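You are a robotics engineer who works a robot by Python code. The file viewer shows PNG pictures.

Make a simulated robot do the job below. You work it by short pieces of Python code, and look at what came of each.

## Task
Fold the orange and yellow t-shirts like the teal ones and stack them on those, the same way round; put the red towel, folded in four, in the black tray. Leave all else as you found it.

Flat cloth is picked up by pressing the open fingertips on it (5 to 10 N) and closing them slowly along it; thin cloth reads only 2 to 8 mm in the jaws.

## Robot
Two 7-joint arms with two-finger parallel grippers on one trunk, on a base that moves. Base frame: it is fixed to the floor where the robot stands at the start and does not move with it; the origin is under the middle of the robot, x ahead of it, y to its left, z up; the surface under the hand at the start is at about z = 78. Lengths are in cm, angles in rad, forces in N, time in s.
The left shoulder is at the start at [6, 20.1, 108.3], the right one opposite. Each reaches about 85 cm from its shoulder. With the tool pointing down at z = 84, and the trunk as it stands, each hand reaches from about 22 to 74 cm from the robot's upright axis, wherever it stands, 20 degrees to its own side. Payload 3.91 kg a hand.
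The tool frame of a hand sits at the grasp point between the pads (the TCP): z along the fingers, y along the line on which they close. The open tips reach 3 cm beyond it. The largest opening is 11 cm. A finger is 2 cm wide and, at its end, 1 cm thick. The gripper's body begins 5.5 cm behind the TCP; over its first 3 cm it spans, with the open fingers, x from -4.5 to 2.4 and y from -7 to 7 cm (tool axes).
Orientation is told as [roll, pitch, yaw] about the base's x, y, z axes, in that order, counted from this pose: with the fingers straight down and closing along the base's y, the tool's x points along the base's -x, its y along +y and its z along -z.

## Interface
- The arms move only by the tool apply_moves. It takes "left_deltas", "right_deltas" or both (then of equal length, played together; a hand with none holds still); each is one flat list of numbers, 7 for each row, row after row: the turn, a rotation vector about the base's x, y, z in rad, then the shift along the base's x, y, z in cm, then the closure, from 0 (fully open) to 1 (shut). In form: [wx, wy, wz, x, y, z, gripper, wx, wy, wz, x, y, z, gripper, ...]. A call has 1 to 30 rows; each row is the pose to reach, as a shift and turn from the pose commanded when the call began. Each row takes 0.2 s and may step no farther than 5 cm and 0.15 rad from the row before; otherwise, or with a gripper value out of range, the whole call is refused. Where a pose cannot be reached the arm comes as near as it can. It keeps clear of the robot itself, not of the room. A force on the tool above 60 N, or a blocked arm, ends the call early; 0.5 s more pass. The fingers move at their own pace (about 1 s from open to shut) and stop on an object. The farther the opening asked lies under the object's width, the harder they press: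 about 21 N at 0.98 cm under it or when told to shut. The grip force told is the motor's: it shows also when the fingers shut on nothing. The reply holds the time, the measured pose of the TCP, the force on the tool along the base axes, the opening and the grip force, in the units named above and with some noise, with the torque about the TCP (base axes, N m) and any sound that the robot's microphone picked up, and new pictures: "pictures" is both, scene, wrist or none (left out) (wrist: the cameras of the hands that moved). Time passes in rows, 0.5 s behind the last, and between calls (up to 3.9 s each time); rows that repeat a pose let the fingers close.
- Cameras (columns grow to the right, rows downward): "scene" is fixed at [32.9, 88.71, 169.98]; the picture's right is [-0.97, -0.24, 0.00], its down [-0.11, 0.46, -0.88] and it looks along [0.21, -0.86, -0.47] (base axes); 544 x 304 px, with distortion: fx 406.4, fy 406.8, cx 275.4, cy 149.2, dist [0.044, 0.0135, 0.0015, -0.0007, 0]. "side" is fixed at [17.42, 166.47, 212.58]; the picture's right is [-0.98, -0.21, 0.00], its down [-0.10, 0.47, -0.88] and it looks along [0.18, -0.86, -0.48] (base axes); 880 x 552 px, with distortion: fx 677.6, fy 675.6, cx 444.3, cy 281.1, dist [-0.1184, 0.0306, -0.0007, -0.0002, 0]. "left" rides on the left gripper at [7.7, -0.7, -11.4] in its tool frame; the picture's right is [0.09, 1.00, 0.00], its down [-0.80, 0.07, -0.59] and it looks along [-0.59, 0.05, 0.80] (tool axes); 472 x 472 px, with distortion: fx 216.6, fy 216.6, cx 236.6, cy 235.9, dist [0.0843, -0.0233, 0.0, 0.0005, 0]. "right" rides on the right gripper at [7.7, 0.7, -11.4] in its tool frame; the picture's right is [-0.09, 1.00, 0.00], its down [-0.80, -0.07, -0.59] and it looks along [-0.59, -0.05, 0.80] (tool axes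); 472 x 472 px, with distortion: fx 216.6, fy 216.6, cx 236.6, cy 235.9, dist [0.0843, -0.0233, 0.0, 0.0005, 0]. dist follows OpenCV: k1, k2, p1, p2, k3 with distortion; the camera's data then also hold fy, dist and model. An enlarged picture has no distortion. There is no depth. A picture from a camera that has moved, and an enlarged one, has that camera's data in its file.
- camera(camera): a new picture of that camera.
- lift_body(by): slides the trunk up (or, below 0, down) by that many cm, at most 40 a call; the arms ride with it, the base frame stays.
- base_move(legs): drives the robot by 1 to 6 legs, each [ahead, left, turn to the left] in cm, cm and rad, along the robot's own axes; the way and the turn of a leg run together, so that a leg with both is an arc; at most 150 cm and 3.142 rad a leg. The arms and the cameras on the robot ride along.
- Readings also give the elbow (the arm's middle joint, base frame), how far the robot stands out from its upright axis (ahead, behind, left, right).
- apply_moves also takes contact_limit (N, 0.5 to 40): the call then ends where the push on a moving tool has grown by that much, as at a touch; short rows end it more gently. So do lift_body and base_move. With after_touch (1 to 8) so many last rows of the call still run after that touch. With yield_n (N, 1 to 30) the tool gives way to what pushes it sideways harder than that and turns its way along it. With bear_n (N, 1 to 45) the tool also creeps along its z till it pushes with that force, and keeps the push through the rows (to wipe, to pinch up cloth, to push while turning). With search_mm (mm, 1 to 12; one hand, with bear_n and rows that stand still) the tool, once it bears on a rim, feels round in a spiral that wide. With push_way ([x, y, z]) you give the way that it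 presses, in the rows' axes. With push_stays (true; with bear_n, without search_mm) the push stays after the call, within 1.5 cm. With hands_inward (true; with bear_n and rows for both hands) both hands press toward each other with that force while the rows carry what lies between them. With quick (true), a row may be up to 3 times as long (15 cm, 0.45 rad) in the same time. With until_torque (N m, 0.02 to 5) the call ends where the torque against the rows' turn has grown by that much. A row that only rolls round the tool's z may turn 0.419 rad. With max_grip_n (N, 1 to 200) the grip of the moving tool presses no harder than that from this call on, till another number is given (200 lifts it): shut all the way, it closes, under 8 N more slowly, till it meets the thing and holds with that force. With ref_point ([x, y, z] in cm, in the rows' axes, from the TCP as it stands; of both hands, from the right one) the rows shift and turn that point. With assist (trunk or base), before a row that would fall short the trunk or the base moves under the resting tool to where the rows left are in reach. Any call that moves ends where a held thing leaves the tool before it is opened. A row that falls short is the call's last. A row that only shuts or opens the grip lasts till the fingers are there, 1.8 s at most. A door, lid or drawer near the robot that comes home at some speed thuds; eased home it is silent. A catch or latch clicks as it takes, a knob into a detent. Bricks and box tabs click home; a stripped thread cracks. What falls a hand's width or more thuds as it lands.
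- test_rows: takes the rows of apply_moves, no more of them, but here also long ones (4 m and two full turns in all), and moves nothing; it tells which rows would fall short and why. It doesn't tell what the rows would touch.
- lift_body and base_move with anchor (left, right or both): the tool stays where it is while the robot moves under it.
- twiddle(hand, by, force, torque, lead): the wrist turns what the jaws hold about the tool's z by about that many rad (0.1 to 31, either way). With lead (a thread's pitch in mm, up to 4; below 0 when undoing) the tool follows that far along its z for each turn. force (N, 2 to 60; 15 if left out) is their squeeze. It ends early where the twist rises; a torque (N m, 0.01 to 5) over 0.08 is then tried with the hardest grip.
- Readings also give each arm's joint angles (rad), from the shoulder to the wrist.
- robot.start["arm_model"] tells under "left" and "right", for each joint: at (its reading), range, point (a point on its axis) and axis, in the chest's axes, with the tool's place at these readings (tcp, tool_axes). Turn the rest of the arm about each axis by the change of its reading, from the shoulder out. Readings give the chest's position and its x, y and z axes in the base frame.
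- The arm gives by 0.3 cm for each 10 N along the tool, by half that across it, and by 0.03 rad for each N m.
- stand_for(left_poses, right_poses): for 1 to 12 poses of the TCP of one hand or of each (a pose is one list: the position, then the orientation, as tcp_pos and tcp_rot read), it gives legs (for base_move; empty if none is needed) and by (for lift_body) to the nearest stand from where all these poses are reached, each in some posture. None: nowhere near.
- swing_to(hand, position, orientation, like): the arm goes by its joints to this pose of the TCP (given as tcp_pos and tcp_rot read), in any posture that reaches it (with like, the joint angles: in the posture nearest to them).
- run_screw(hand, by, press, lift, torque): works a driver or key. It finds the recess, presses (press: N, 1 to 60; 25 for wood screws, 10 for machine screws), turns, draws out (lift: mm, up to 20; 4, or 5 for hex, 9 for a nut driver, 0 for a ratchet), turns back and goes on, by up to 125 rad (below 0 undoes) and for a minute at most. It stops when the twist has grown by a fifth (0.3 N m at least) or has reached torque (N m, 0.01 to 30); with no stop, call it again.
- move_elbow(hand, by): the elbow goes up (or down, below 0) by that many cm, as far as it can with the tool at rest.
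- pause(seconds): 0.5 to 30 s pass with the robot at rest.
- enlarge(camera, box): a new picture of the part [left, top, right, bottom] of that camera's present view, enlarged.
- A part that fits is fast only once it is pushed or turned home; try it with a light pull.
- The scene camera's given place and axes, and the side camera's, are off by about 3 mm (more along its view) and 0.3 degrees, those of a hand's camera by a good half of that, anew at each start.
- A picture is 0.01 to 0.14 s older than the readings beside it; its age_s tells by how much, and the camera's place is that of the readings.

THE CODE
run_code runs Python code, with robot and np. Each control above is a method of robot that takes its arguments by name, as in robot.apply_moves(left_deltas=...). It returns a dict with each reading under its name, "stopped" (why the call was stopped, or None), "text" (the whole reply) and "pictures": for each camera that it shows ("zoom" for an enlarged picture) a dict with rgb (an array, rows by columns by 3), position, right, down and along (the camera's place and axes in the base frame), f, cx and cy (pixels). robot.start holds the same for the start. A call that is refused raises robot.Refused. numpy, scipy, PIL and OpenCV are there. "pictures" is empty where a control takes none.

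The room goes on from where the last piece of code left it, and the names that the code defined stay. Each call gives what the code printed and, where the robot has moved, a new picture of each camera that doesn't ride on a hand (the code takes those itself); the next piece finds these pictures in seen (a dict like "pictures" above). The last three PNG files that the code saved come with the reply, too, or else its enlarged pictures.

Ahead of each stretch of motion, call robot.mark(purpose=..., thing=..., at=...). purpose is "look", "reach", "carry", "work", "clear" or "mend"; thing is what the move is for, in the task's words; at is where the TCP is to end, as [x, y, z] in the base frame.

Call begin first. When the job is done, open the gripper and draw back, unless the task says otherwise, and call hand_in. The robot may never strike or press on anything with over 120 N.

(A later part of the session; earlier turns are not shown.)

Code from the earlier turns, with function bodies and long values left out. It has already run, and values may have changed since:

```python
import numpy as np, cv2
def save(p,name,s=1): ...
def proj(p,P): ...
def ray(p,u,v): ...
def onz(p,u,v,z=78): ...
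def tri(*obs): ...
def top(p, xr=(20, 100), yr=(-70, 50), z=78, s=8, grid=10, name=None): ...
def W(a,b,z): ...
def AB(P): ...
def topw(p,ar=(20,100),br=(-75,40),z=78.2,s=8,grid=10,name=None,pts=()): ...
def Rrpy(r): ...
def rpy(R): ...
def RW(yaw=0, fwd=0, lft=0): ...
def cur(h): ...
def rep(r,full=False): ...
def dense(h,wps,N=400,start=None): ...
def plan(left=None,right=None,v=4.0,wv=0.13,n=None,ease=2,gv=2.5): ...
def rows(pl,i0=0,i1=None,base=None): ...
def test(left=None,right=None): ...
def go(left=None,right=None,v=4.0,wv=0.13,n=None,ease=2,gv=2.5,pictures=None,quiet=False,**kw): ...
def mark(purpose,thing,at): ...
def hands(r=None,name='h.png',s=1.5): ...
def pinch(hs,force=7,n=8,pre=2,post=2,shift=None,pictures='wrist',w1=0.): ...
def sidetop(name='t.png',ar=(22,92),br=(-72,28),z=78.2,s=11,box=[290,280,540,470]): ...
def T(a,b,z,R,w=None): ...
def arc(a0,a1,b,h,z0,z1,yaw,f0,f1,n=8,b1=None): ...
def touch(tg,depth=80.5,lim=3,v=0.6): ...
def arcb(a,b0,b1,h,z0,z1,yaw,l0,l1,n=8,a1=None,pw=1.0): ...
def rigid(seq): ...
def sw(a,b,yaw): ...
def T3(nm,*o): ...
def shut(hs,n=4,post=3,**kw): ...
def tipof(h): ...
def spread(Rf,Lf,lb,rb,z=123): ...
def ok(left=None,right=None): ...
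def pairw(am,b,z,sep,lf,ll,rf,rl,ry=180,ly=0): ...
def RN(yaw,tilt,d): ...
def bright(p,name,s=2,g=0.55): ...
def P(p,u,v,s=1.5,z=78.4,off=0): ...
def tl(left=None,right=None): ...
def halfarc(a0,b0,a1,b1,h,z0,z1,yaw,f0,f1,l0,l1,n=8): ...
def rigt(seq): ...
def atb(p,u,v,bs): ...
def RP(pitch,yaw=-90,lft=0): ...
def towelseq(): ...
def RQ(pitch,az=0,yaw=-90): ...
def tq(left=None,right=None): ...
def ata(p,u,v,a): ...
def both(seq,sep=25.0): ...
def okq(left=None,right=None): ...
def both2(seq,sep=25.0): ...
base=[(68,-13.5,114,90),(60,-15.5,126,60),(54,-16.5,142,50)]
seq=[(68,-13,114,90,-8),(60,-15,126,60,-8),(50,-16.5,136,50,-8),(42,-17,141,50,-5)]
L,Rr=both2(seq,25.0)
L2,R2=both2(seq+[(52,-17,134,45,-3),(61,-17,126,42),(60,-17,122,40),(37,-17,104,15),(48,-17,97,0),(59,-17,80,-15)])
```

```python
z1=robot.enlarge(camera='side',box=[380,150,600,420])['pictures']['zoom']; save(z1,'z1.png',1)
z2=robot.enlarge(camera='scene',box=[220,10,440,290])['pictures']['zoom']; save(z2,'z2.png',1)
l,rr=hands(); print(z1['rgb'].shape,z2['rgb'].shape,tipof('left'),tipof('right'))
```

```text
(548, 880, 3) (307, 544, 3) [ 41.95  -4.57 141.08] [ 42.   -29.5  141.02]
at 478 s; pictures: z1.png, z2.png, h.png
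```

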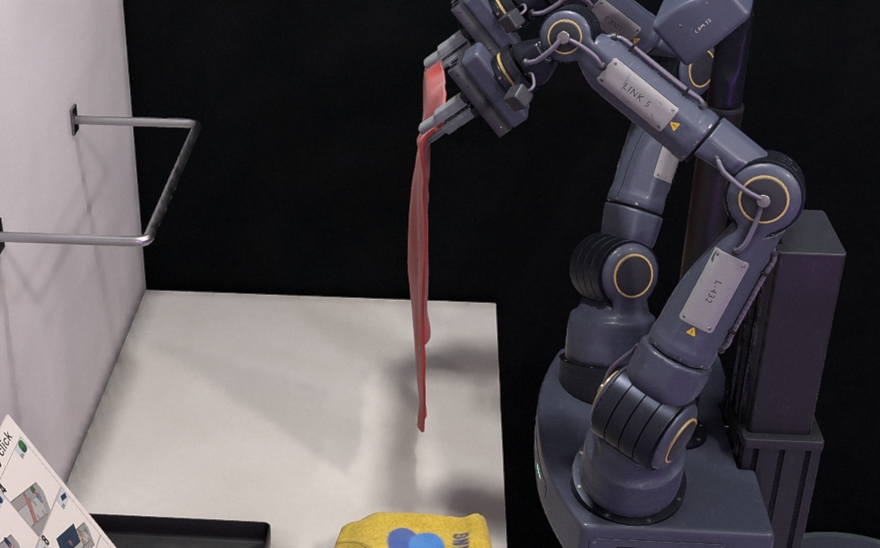

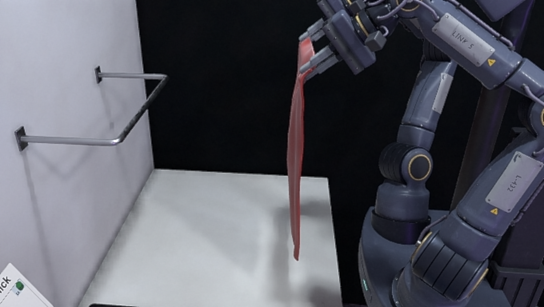

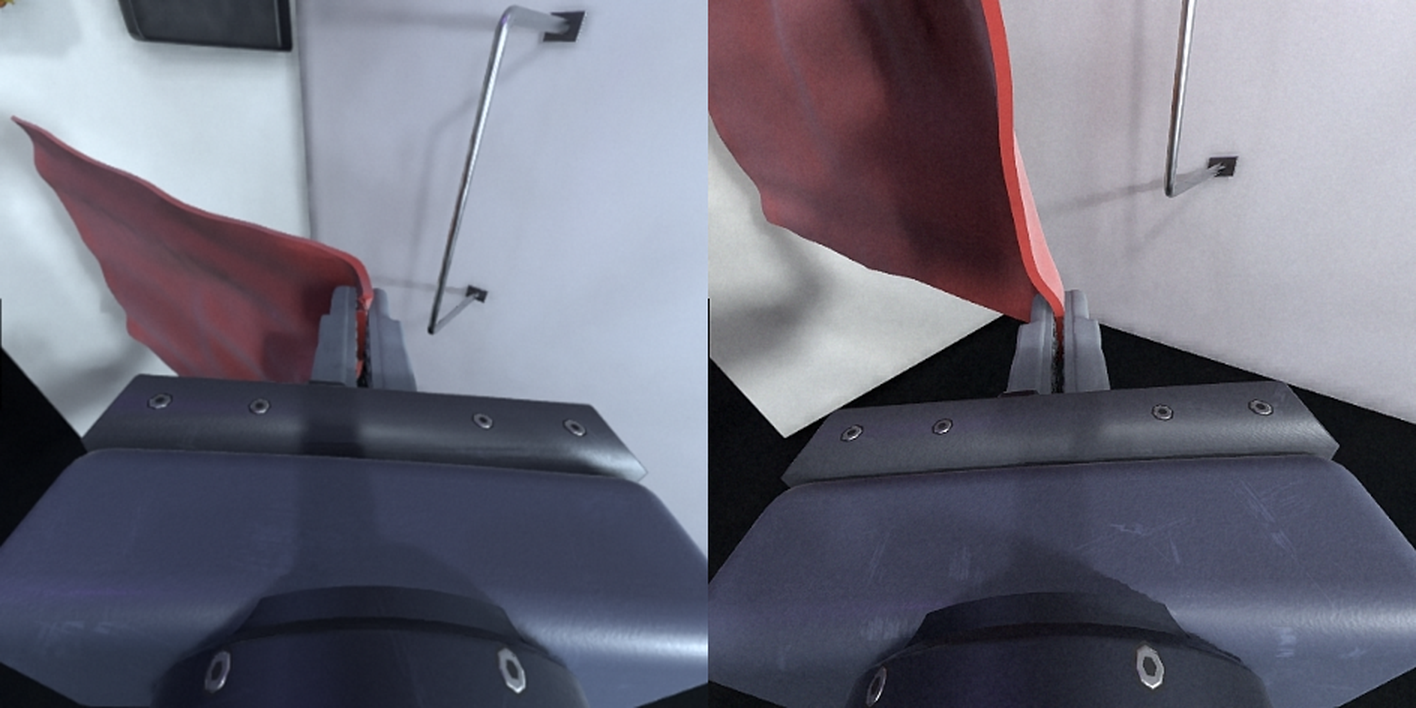

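```python
T3('left bottom',(z1,422,431),(z2,297,260),(l,14/1.5,118/1.5))
T3('left bottom (side+l)',(z1,422,431),(l,14/1.5,118/1.5))
print(atb(z1,428,343,[-28,-30,-32]))
T3('right bottom',(z1,428,343),(rr,(766-708)/1.5,218/1.5))
T3('left tip',(z1,421,131),(z2,301,70))
```

```text
left bottom [41.01 -1.6  95.13] [0.29 0.65 0.52]
left bottom (side+l) [41.37 -1.71 94.81] [0.22 0.22]
[[40.9, -28.0, 93.7], [40.9, -30.0, 92.4], [40.9, -32.0, 91.2]]
right bottom [ 41.14 -30.09  92.43] [0.25 0.25]
left tip [ 42.45   2.09 144.22] [0.05 0.05]
at 478 s; pictures: none, as the robot has not moved
```

```python
a=robot.enlarge(camera='left',box=[190,150,300,270])['pictures']['zoom']; b=robot.enlarge(camera='right',box=[180,150,290,270])['pictures']['zoom']
save(np.hstack([a['rgb'],b['rgb']]),'h.png',1.5)
z3=robot.enlarge(camera='side',box=[440,150,540,230])['pictures']['zoom']; save(z3,'z1.png',1.3)
z4=robot.enlarge(camera='scene',box=[300,20,400,90])['pictures']['zoom']; save(z4,'z2.png',2)
```

```text
at 479 s; pictures: h.png, z1.png, z2.png
```

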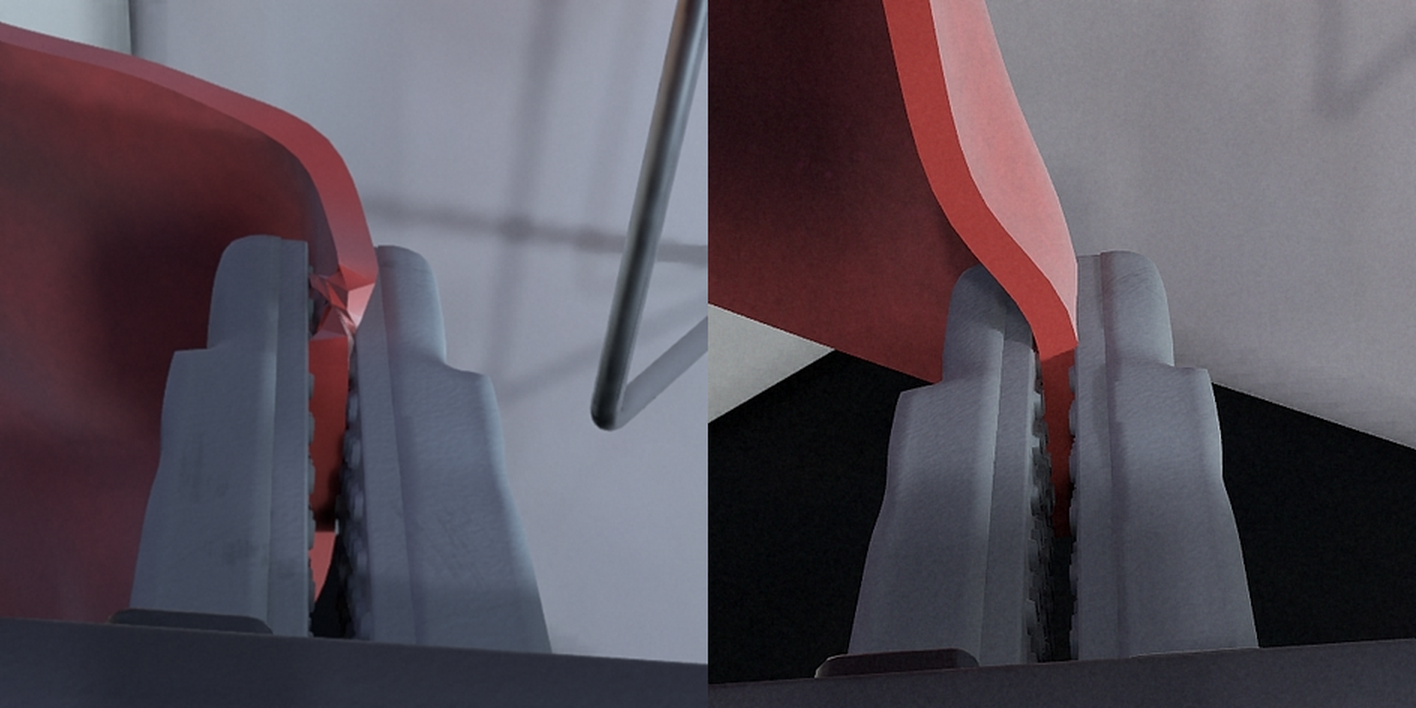

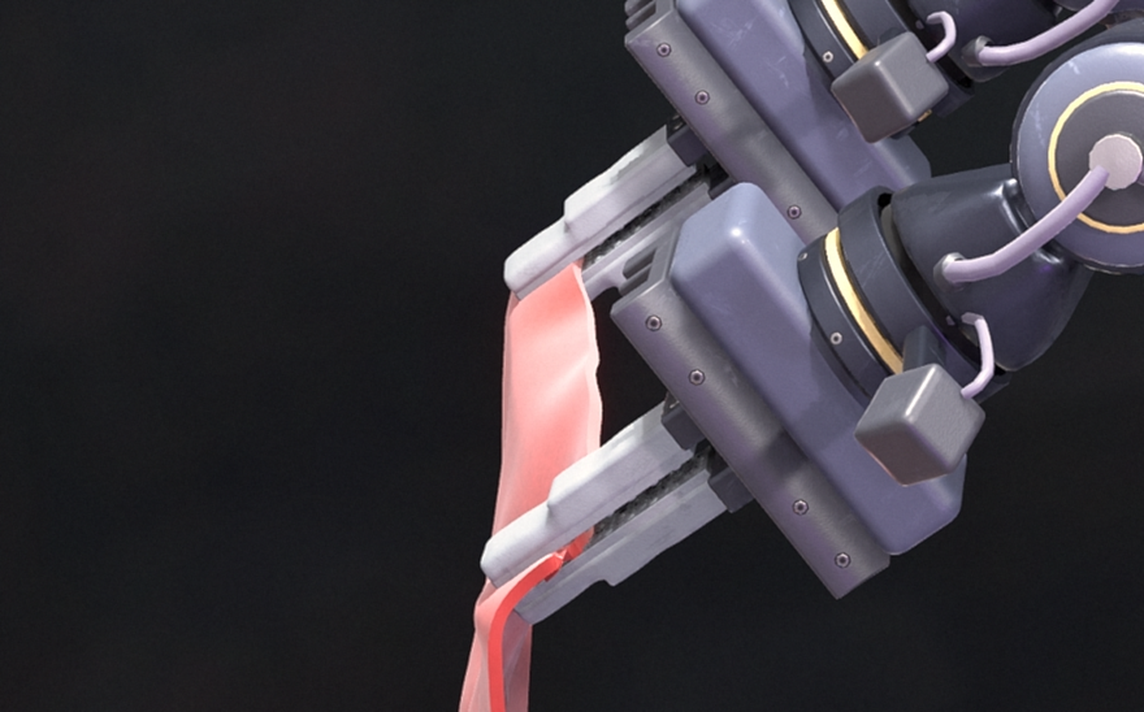

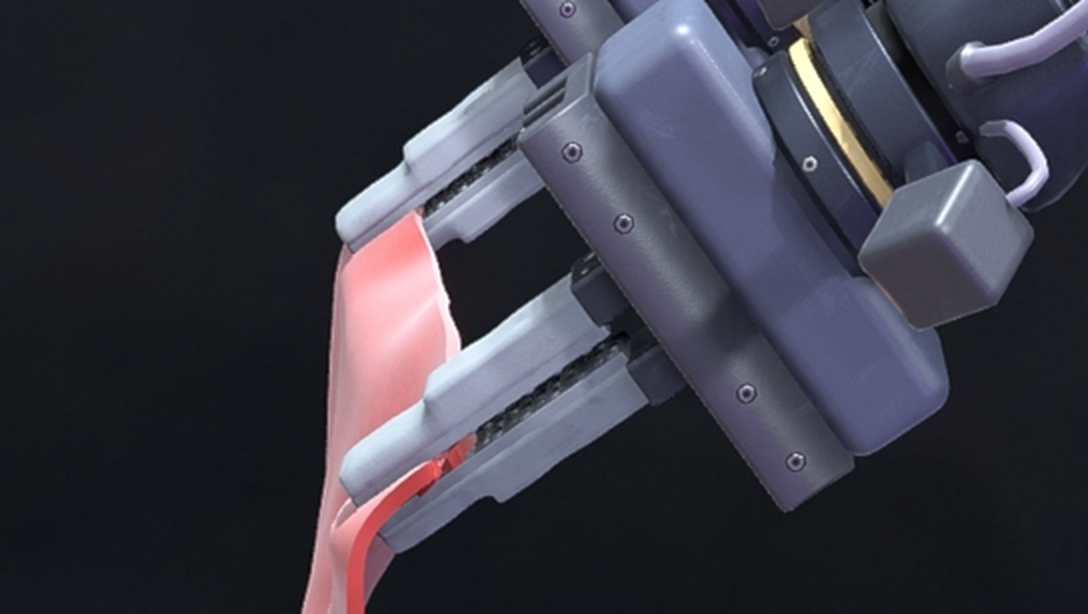

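```python
z3=robot.enlarge(camera='side',box=[420,290,540,375])['pictures']['zoom']; save(z3,'z1.png',1.3)
z4=robot.enlarge(camera='scene',box=[260,170,390,260])['pictures']['zoom']; save(z4,'z2.png',2)
a=robot.enlarge(camera='left',box=[0,50,200,270])['pictures']['zoom']; b=robot.enlarge(camera='right',box=[0,20,220,240])['pictures']['zoom']
save(np.hstack([a['rgb'],b['rgb']]),'h.png',1.5)
```

```text
at 479 s; pictures: z1.png, z2.png, h.png
```

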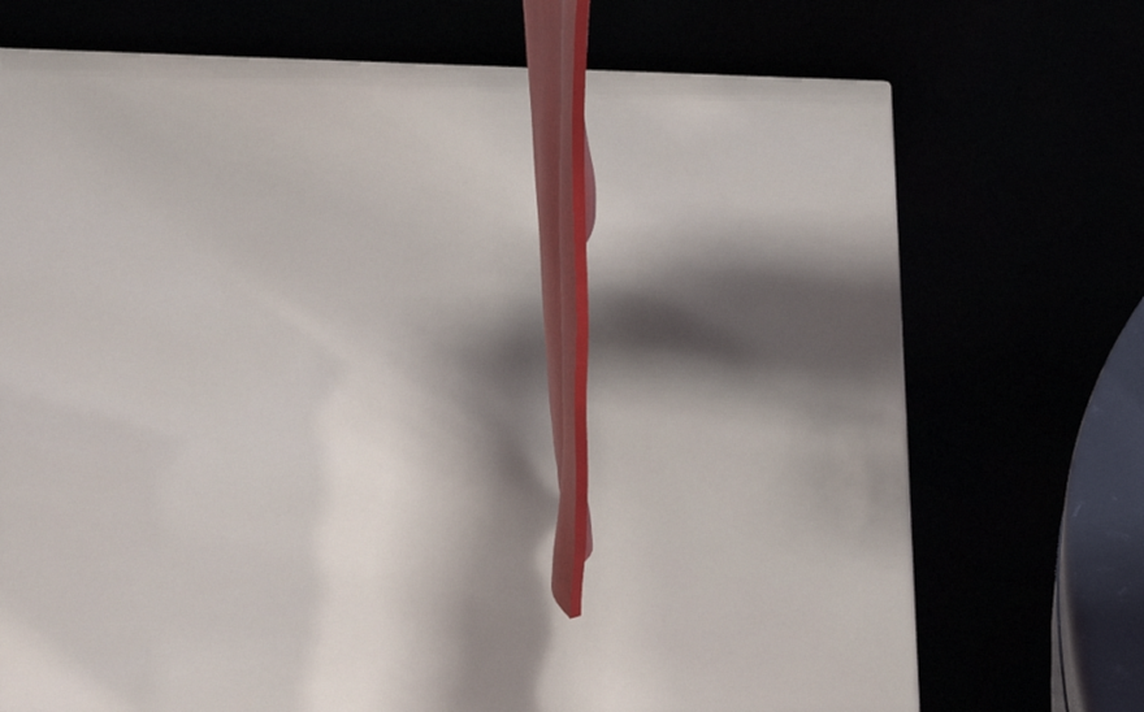

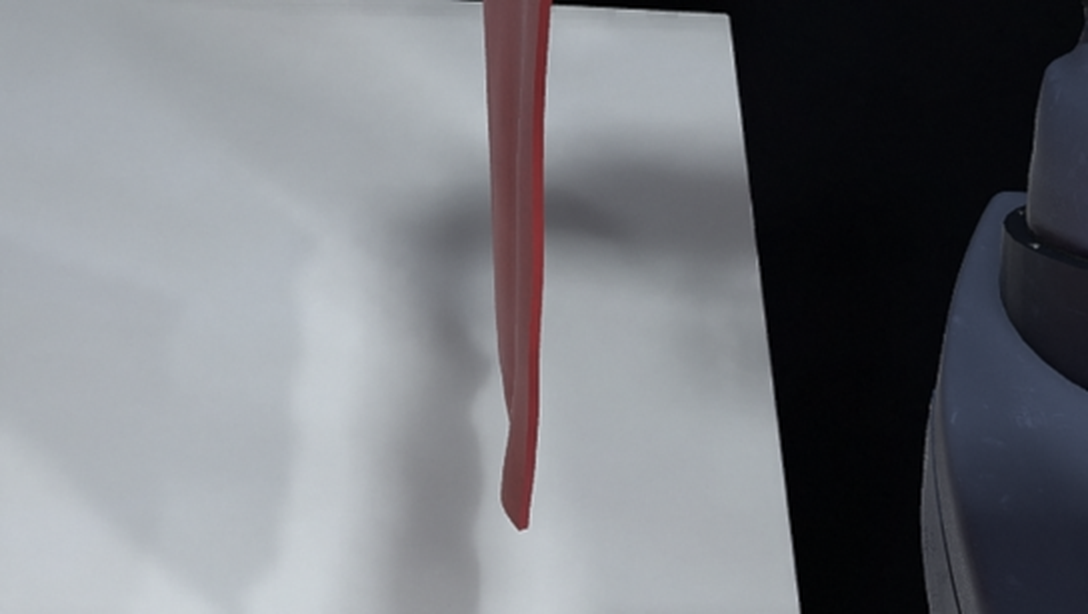

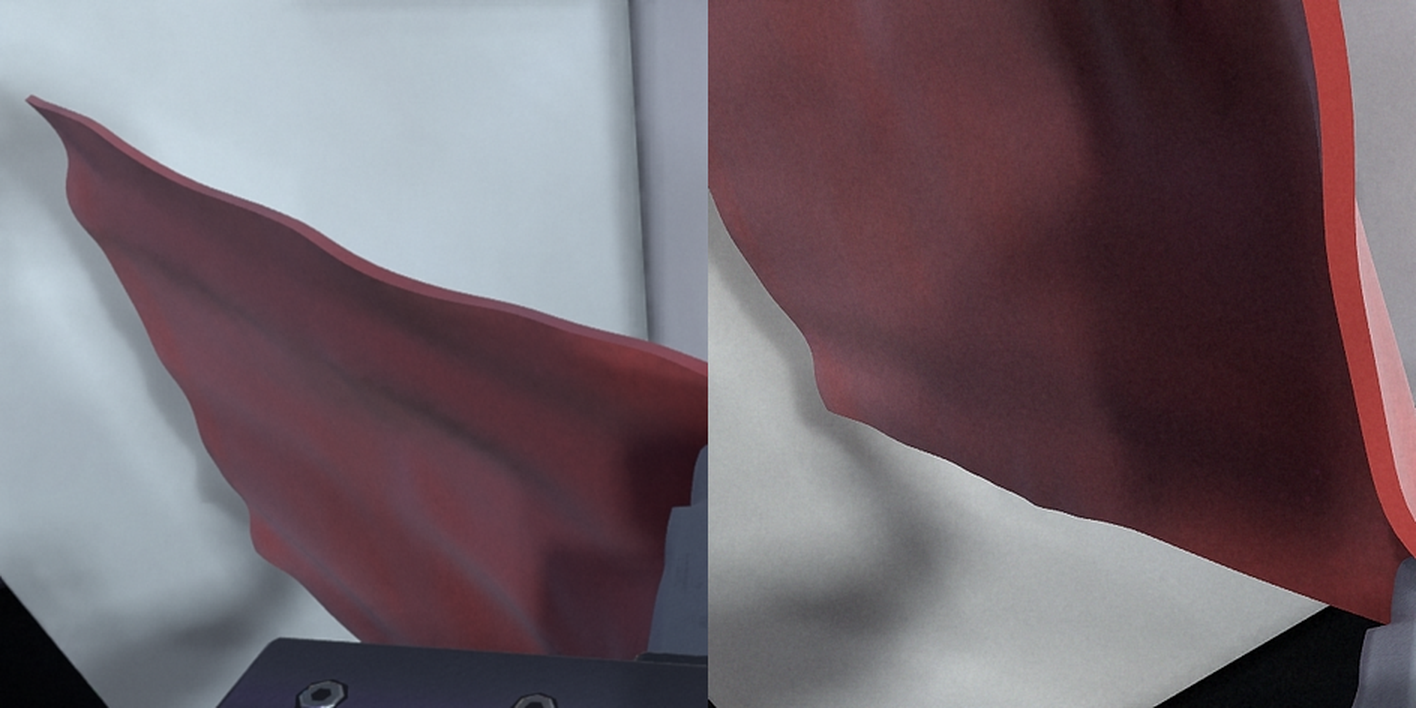

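```python
T3('right bottom',(a,257/1.5,550/1.5),(b,(828-708)/1.5,410/1.5))
T3('left bottom',(a,28/1.5,99/1.5),(z3,574/1.3,617/1.3))
```

```text
right bottom [ 41.38 -30.36  93.28] [0.3 0.3]
left bottom [41.49 -1.6  94.54] [0.04 0.04]
at 479 s; pictures: none, as the robot has not moved
```

```python
seq=[(51,-18,136,46,-3),(60,-19,130.5,42),(62,-19,127.5,40),(59.5,-19,125.2,38),(55,-19,123.6,35),(46,-19,114.7,26),(37,-19,105.7,16),(33.8,-19,102.3,10)]
L,Rr=both2(seq,25.4)
print(okq(L,Rr))
L2,R2=both2(seq+[(43,-19,97.7,0),(49,-19,93,-10),(54,-19,86.5,-20),(56,-19,79.6,-28)],25.4); print(tq(L2,R2))
if okq(L,Rr)=='OK':
    mark('work','red towel',(L[-1][0]+Rr[-1][0])/2)
    r=go(L,Rr,v=2.3,wv=0.1,pictures='wrist'); l,rr=hands(r); pz=sidetop('t.png',ar=(22,75),br=(-45,10),s=14,box=[385,300,545,410]); save(pz,'z1.png',1.3)
```

```text
OK
every row is in reach
rows 29
t=485.1 stopped=None
  left ab [ 33.3   -6.27 105.2 ] rot [ 0.18 -0.   -1.43] F [-0.2 -0.3 -0.2] w 0.35 gf 21.0 q [-1.96  0.67 -1.37  2.17  0.34  0.91 -1.2 ] el [  3.2   3.2 140.1]
  right ab [ 33.2  -31.69 105.27] rot [ 0.17  0.   -1.44] F [ 0.7  0.3 -0.3] w 0.3 gf 16.6 q [-0.2  -0.26 -0.03  2.36  2.68 -0.98 -1.18] el [  8.5 -40.6 138.6]
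  > left joints allow a turn about the tool's z of: [2.443, -0.175]
  > right joints allow a turn about the tool's z of: [4.363, -1.92]
at 486 s; pictures: scene, side, h.png, t.png, z1.png
```

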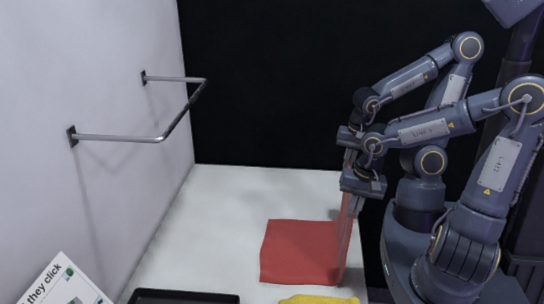

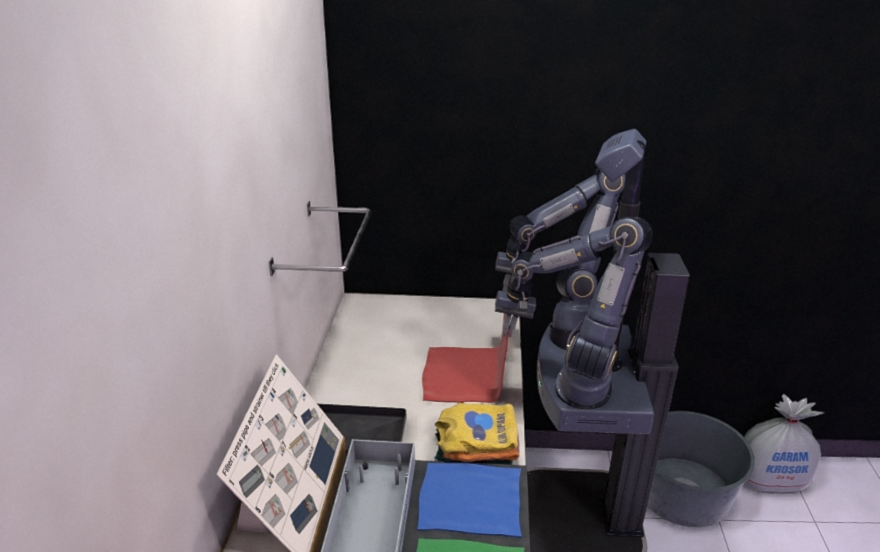

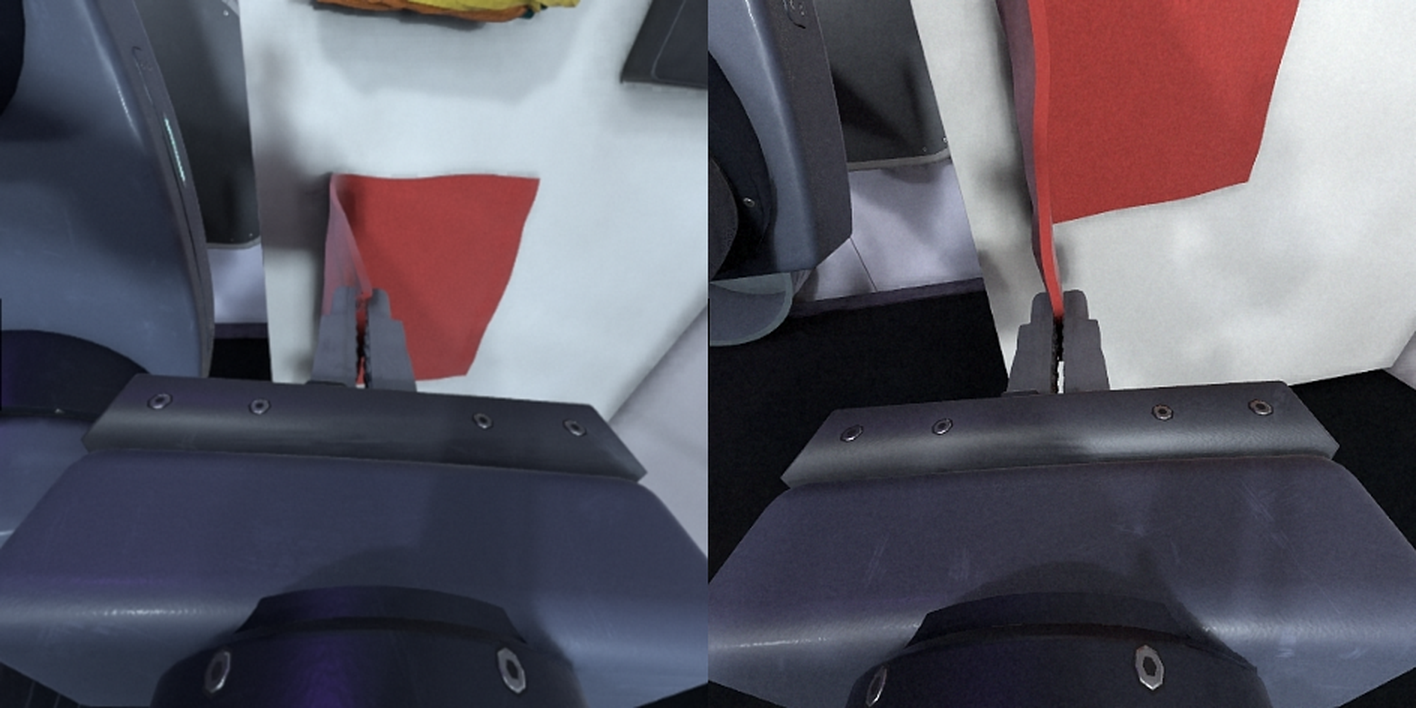

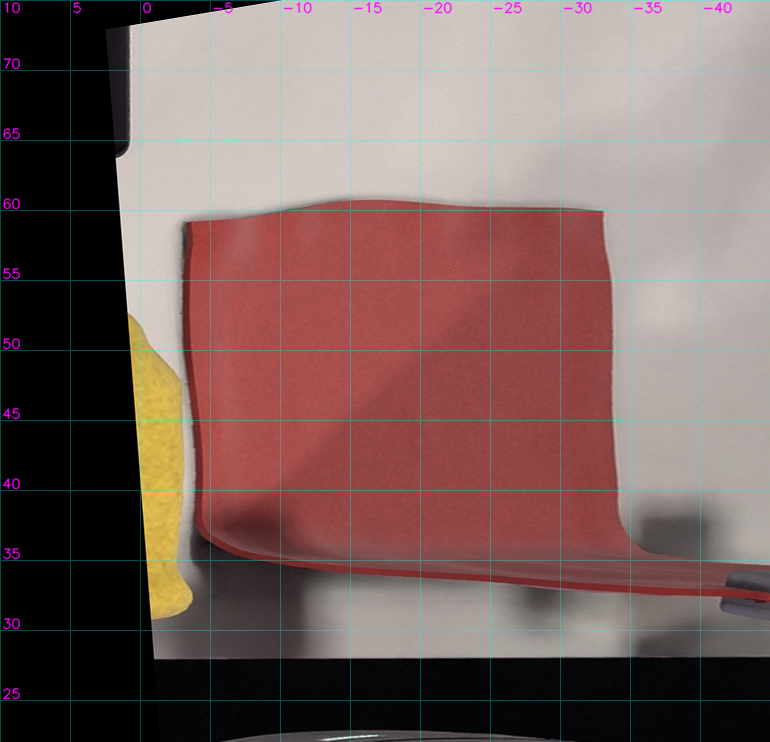

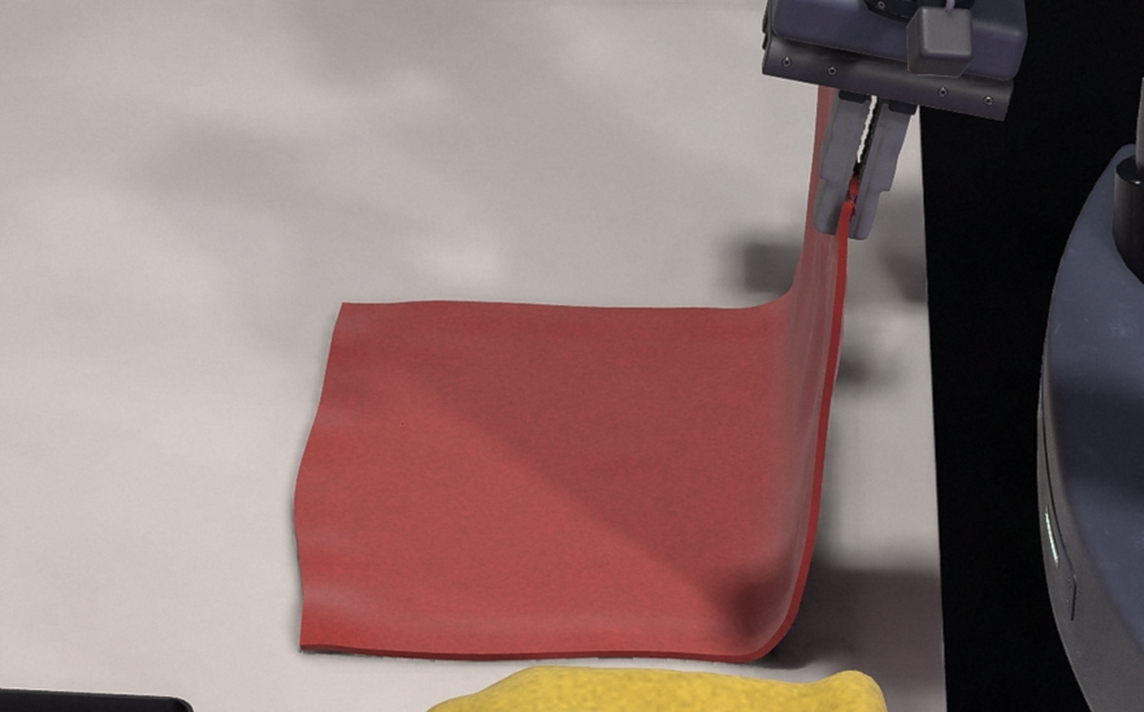

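```python
print('free left',P(l,539,179,z=78.5),'free right',P(l,467,375,z=78.5),P(rr,1249,181,z=78.5,off=708))
print('left edge',[P(l,u,v,z=78.5).tolist() for u,v in [(480,175),(420,178),(370,176)]])
print('right edge',[P(rr,u,v,z=78.5,off=708).tolist() for u,v in [(1200,193),(1130,207),(1060,222)]])
for u,v in [(1390,622),(1327,605),(1130,529),(1037,505)]:
    print([ata(b,(u-708)/1.5,v/1.5,aa).tolist() for aa in (41.3,41.8,42.3)])
for u,v in [(700,362),(600,330),(400,280)]:
    print([ata(a,u/1.5,v/1.5,aa).tolist() for aa in (41.3,41.8,42.3)])
```

```text
free left [58.7 -3.4 78.5] free right [ 59.7 -32.3  78.5] [ 59.1 -32.8  78.5]
left edge [[51.6, -3.3, 78.5], [44.8, -3.9, 78.5], [39.4, -4.1, 78.5]]
right edge [[53.5, -33.2, 78.5], [45.4, -33.5, 78.5], [37.4, -33.9, 78.5]]
[[41.3, -30.5, 139.1], [41.8, -31.0, 138.5], [42.3, -31.4, 137.9]]
[[41.3, -30.7, 136.8], [41.8, -31.2, 136.1], [42.3, -31.6, 135.4]]
[[41.3, -30.7, 126.9], [41.8, -31.2, 125.7], [42.3, -31.6, 124.5]]
[[41.3, -31.3, 119.4], [41.8, -31.8, 117.8], [42.3, -32.3, 116.2]]
[[41.3, -1.7, 140.1], [41.8, -2.0, 139.7], [42.3, -2.3, 139.2]]
[[41.3, -1.9, 137.2], [41.8, -2.1, 136.6], [42.3, -2.4, 135.9]]
[[41.3, -2.7, 128.6], [41.8, -3.0, 127.6], [42.3, -3.4, 126.5]]
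at 486 s; pictures: none, as the robot has not moved
```

```python
seq=[(38,-18.9,101.0,5),(43.3,-18.8,98.5,-2),(49.4,-18.6,93.3,-12),(53.8,-18.5,86.6,-22),(55.3,-18.4,82.5,-27),(55.7,-18.4,79.8,-30)]
L,Rr=both2(seq,25.4)
print(okq(L,Rr))
if okq(L,Rr)=='OK':
    mark('work','red towel',(L[-1][0]+Rr[-1][0])/2)
    r=go(L,Rr,v=2.3,wv=0.1,pictures='wrist'); l,rr=hands(r); pz=sidetop('t.png',ar=(22,75),br=(-45,10),z=78.7,s=14,box=[385,300,545,410]); save(pz,'z1.png',1.3)
```

```text
OK
rows 18
t=491.1 stopped=None
  left ab [57.21 -5.71 82.36] rot [-0.52 -0.   -1.44] F [-0.7  0.2  0.7] w 0.35 gf 20.9 q [-0.53  1.5  -0.75  0.87  0.55  1.54 -1.5 ] el [ 40.7   2.2 116.6]
  right ab [ 57.25 -31.15  82.47] rot [-0.52  0.   -1.44] F [ 1.1  0.9 -0.6] w 0.3 gf 17.0 q [ 0.24  1.21  0.31  1.05  2.52 -1.5  -1.29] el [ 47.2 -33.7 117.1]
  > left joints allow a turn about the tool's z of: [1.745, -4.712]
  > right joints allow a turn about the tool's z of: [4.363, -1.92]
at 491 s; pictures: scene, side, h.png, t.png, z1.png
```

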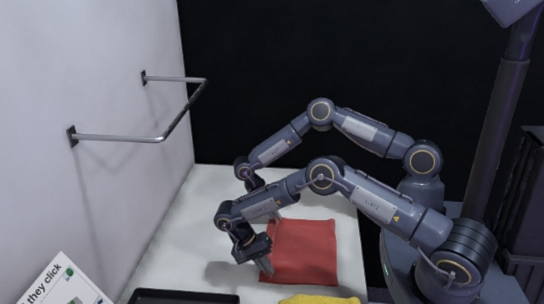

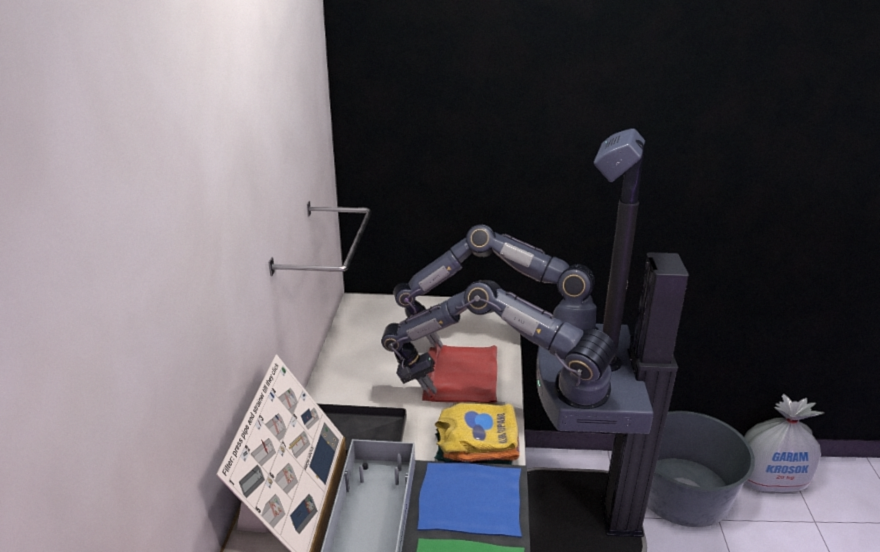

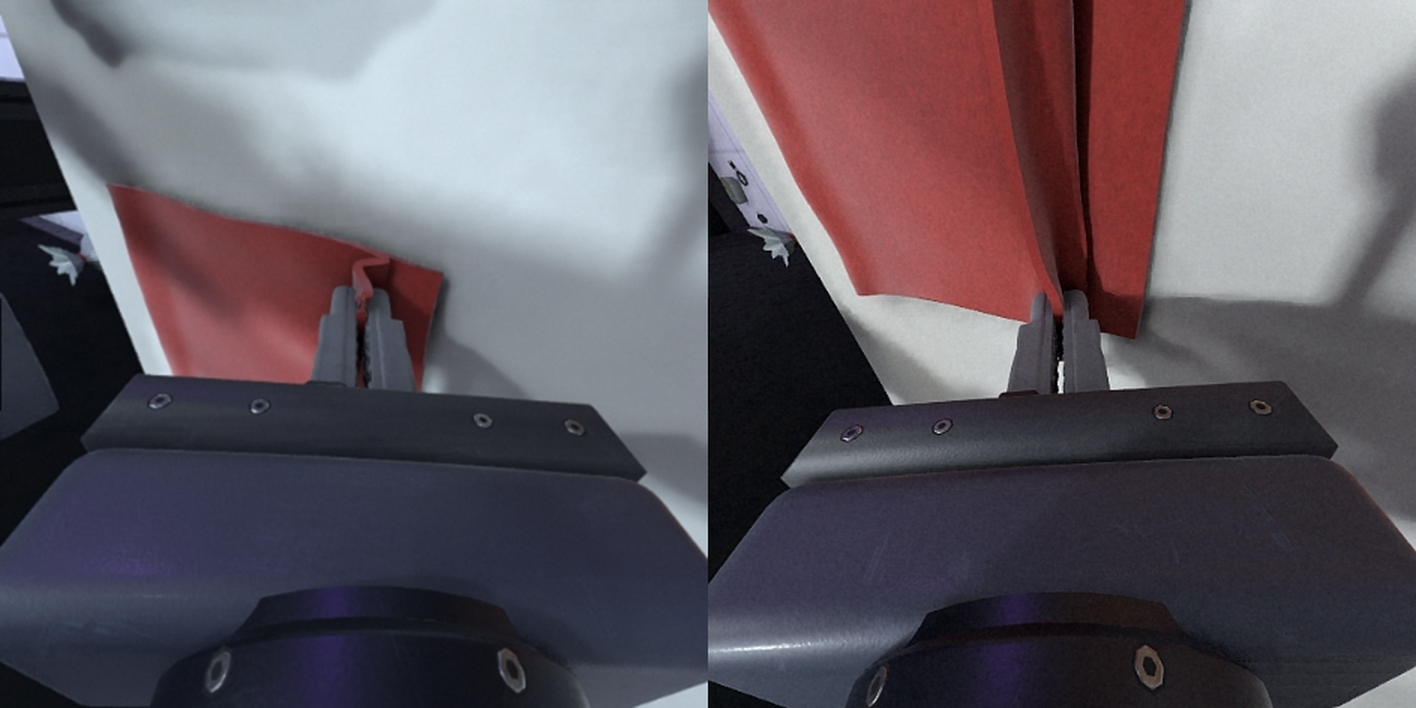

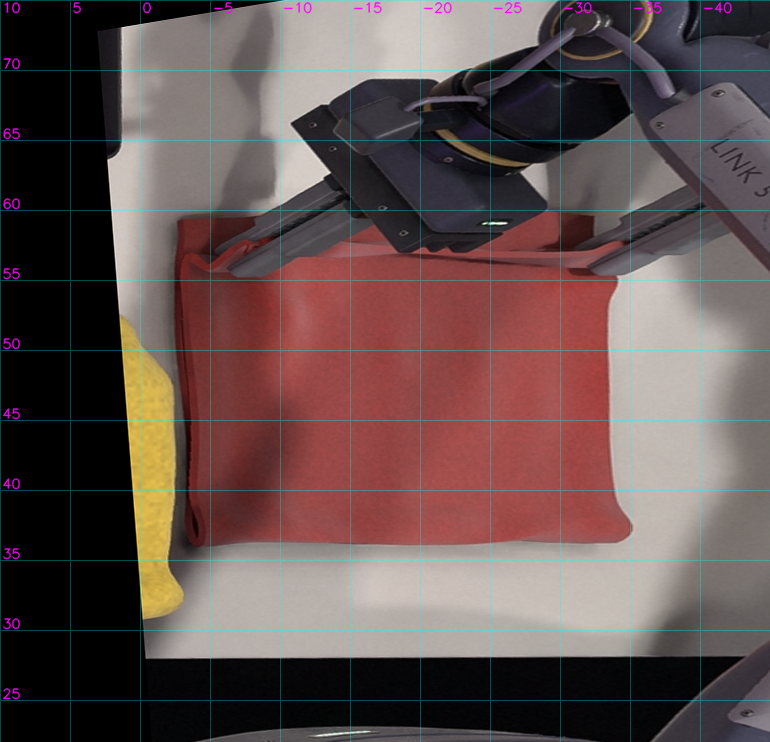

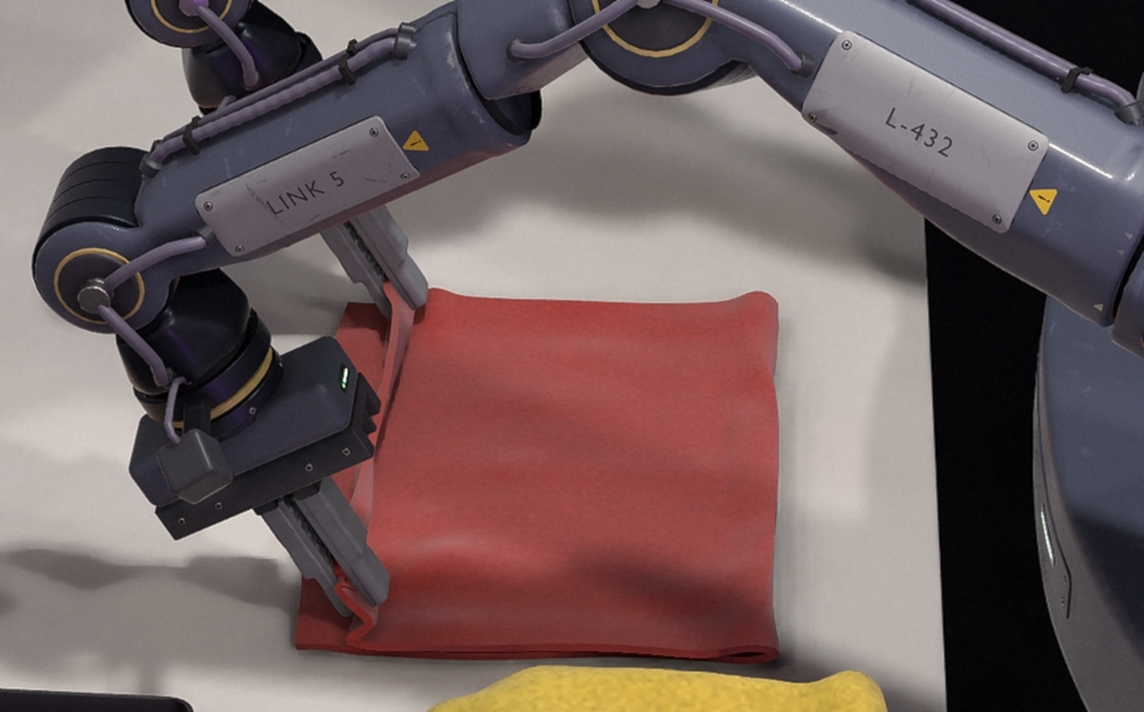

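```python
print('fold L',P(l,108,185,z=79),'S',P(l,387,260,z=79.2),'corner',P(l,443,272,z=78.5),'R corner',P(rr,1137,338,z=78.5,off=708),'fold R',P(rr,858,293,z=79.5,off=708))
seq=[(54.5,-18.4,84.5,-25),(48,-18.5,92.5,-13),(40,-18.7,99.8,-1),(35,-18.8,102,7),(33.2,-18.8,100.8,8)]
L,Rr=both2(seq,25.4)
print(okq(L,Rr))
if okq(L,Rr)=='OK':
    mark('mend','red towel',(L[-1][0]+Rr[-1][0])/2)
    r=go(L,Rr,v=2.8,wv=0.11,pictures='wrist'); l,rr=hands(r); pz=sidetop('t.png',ar=(22,75),br=(-45,10),z=78.5,s=14,box=[385,300,545,410]); save(pz,'z1.png',1.3)
```

```text
fold L [36.2 -3.8 79. ] S [56.8 -3.2 79.2] corner [59.2 -3.3 78.5] R corner [ 59.3 -32.9  78.5] fold R [ 36.5 -33.9  79.5]
OK
rows 15
t=495.4 stopped=None
  left ab [ 32.77  -6.11 103.75] rot [ 0.13  0.01 -1.44] F [-0.4  0.2 -0.1] w 0.35 gf 21.4 q [-1.9   0.66 -1.31  2.18  0.35  0.9  -1.21] el [  4.3   3.1 140.3]
  right ab [ 32.74 -31.5  103.7 ] rot [ 0.13 -0.   -1.44] F [ 1.2  0.3 -0.8] w 0.3 gf 16.8 q [ 0.41 -0.25  0.47  2.38  2.82 -0.89 -1.35] el [  8.9 -35.8 140.5]
  > left joints allow a turn about the tool's z of: [2.443, -0.175]
  > right joints allow a turn about the tool's z of: [4.363, -1.745]
at 496 s; pictures: scene, side, h.png, t.png, z1.png
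```

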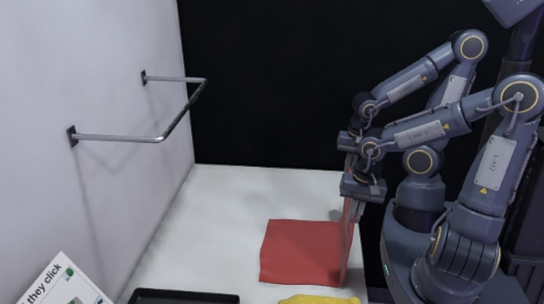

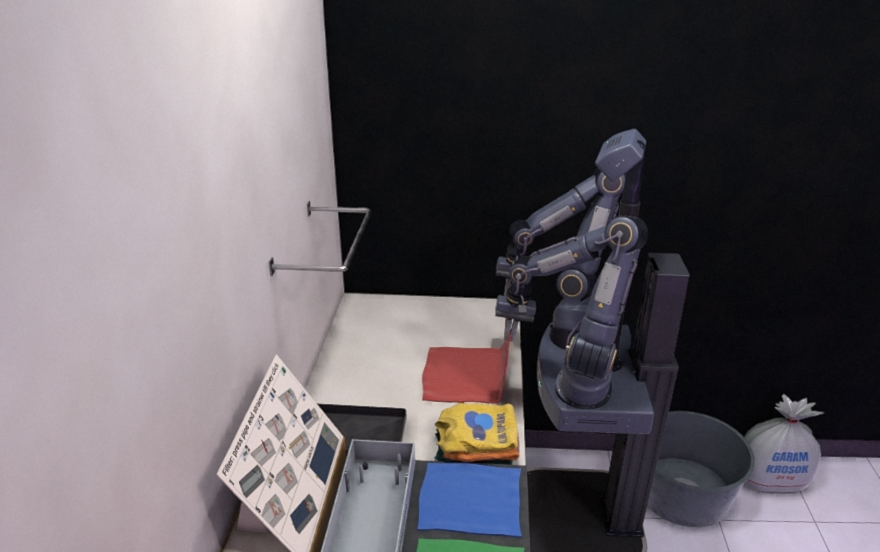

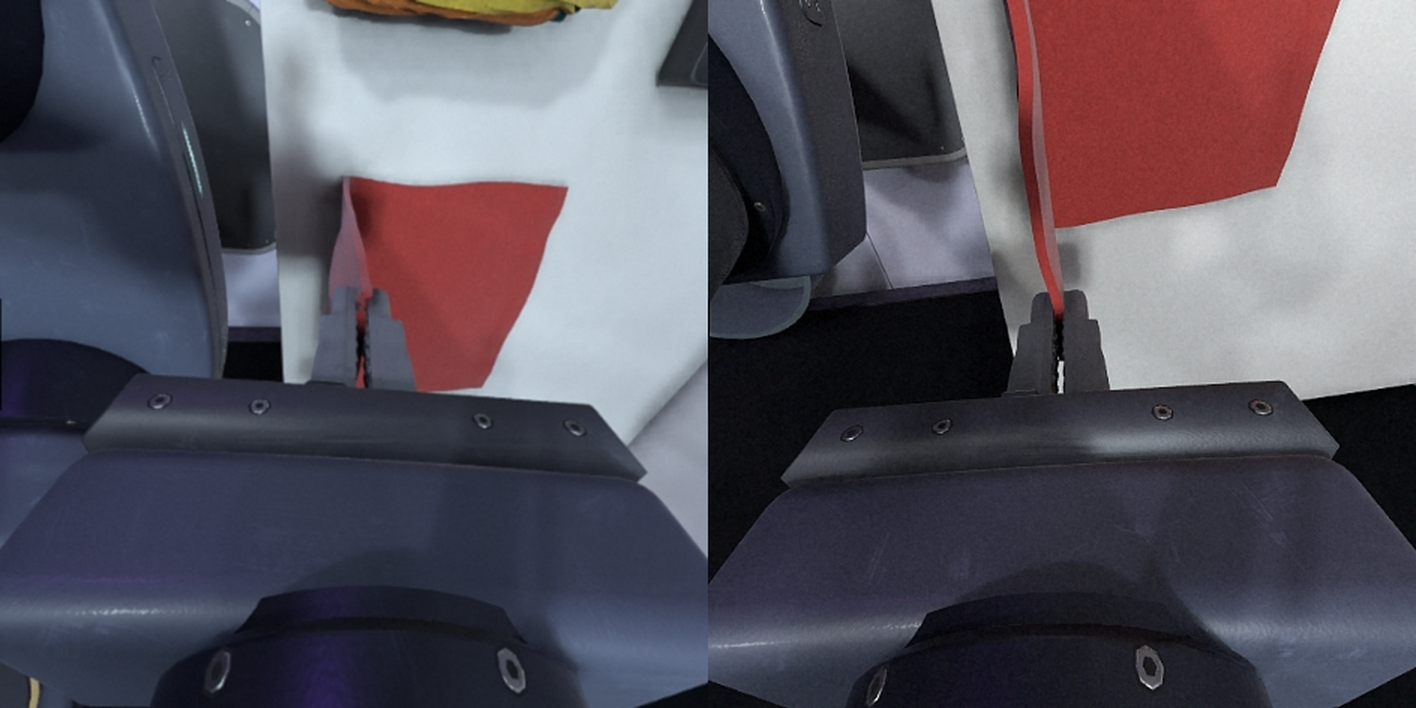

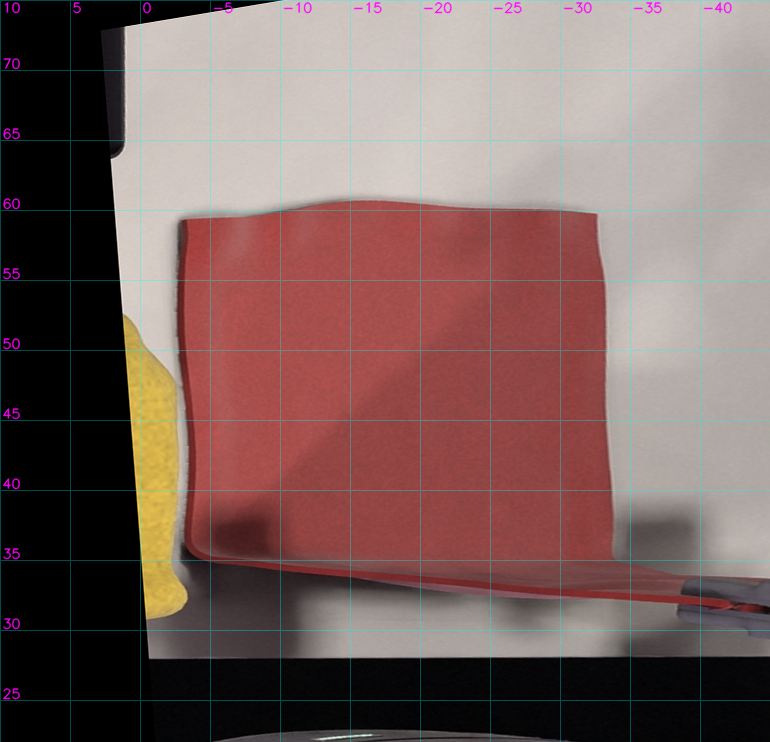

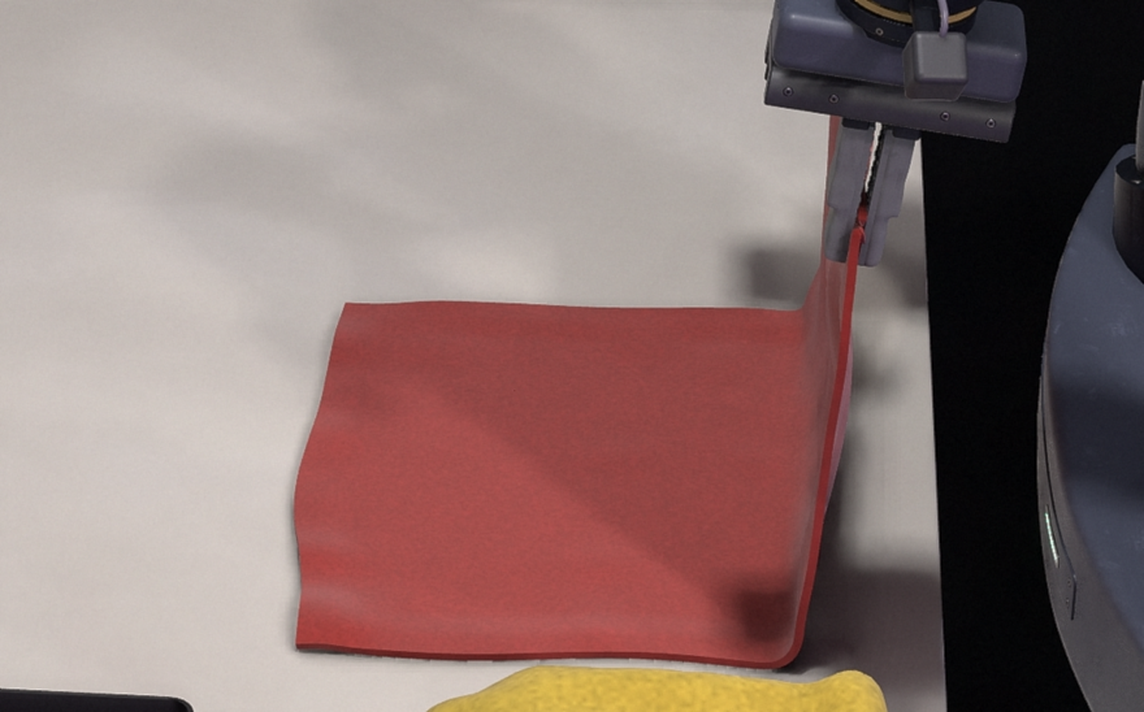

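```python
seq=[(33.2,-18.8,99.3,7),(37,-18.8,98.2,2),(42,-18.7,95.0,-5),(47,-18.6,90.3,-13),(52,-18.5,85.4,-22),(54.8,-18.4,82.2,-28),(55.7,-18.4,79.9,-32)]
L,Rr=both2(seq,25.4)
print(okq(L,Rr))
if okq(L,Rr)=='OK':
    mark('work','red towel',(L[-1][0]+Rr[-1][0])/2)
    r=go(L,Rr,v=2.3,wv=0.1,pictures='wrist'); l,rr=hands(r); pz=sidetop('t.png',ar=(22,75),br=(-45,10),z=78.9,s=14,box=[385,300,545,410]); save(pz,'z1.png',1.3)
```

```text
OK
rows 17
t=500.2 stopped=None
  left ab [57.31 -5.71 82.43] rot [-0.55 -0.01 -1.44] F [-0.5  0.  -0.1] w 0.35 gf 21.2 q [-0.5   1.51 -0.72  0.83  0.53  1.58 -1.48] el [ 41.1   2.9 116.1]
  right ab [ 57.39 -31.04  82.36] rot [-0.55 -0.   -1.43] F [ 1.1  0.5 -0.6] w 0.3 gf 16.1 q [ 0.25  1.24  0.35  1.    2.5  -1.56 -1.29] el [ 47.5 -33.6 116. ]
  > left joints allow a turn about the tool's z of: [1.745, -4.712]
  > right joints allow a turn about the tool's z of: [4.363, -1.745]
at 500 s; pictures: scene, side, h.png, t.png, z1.png
```

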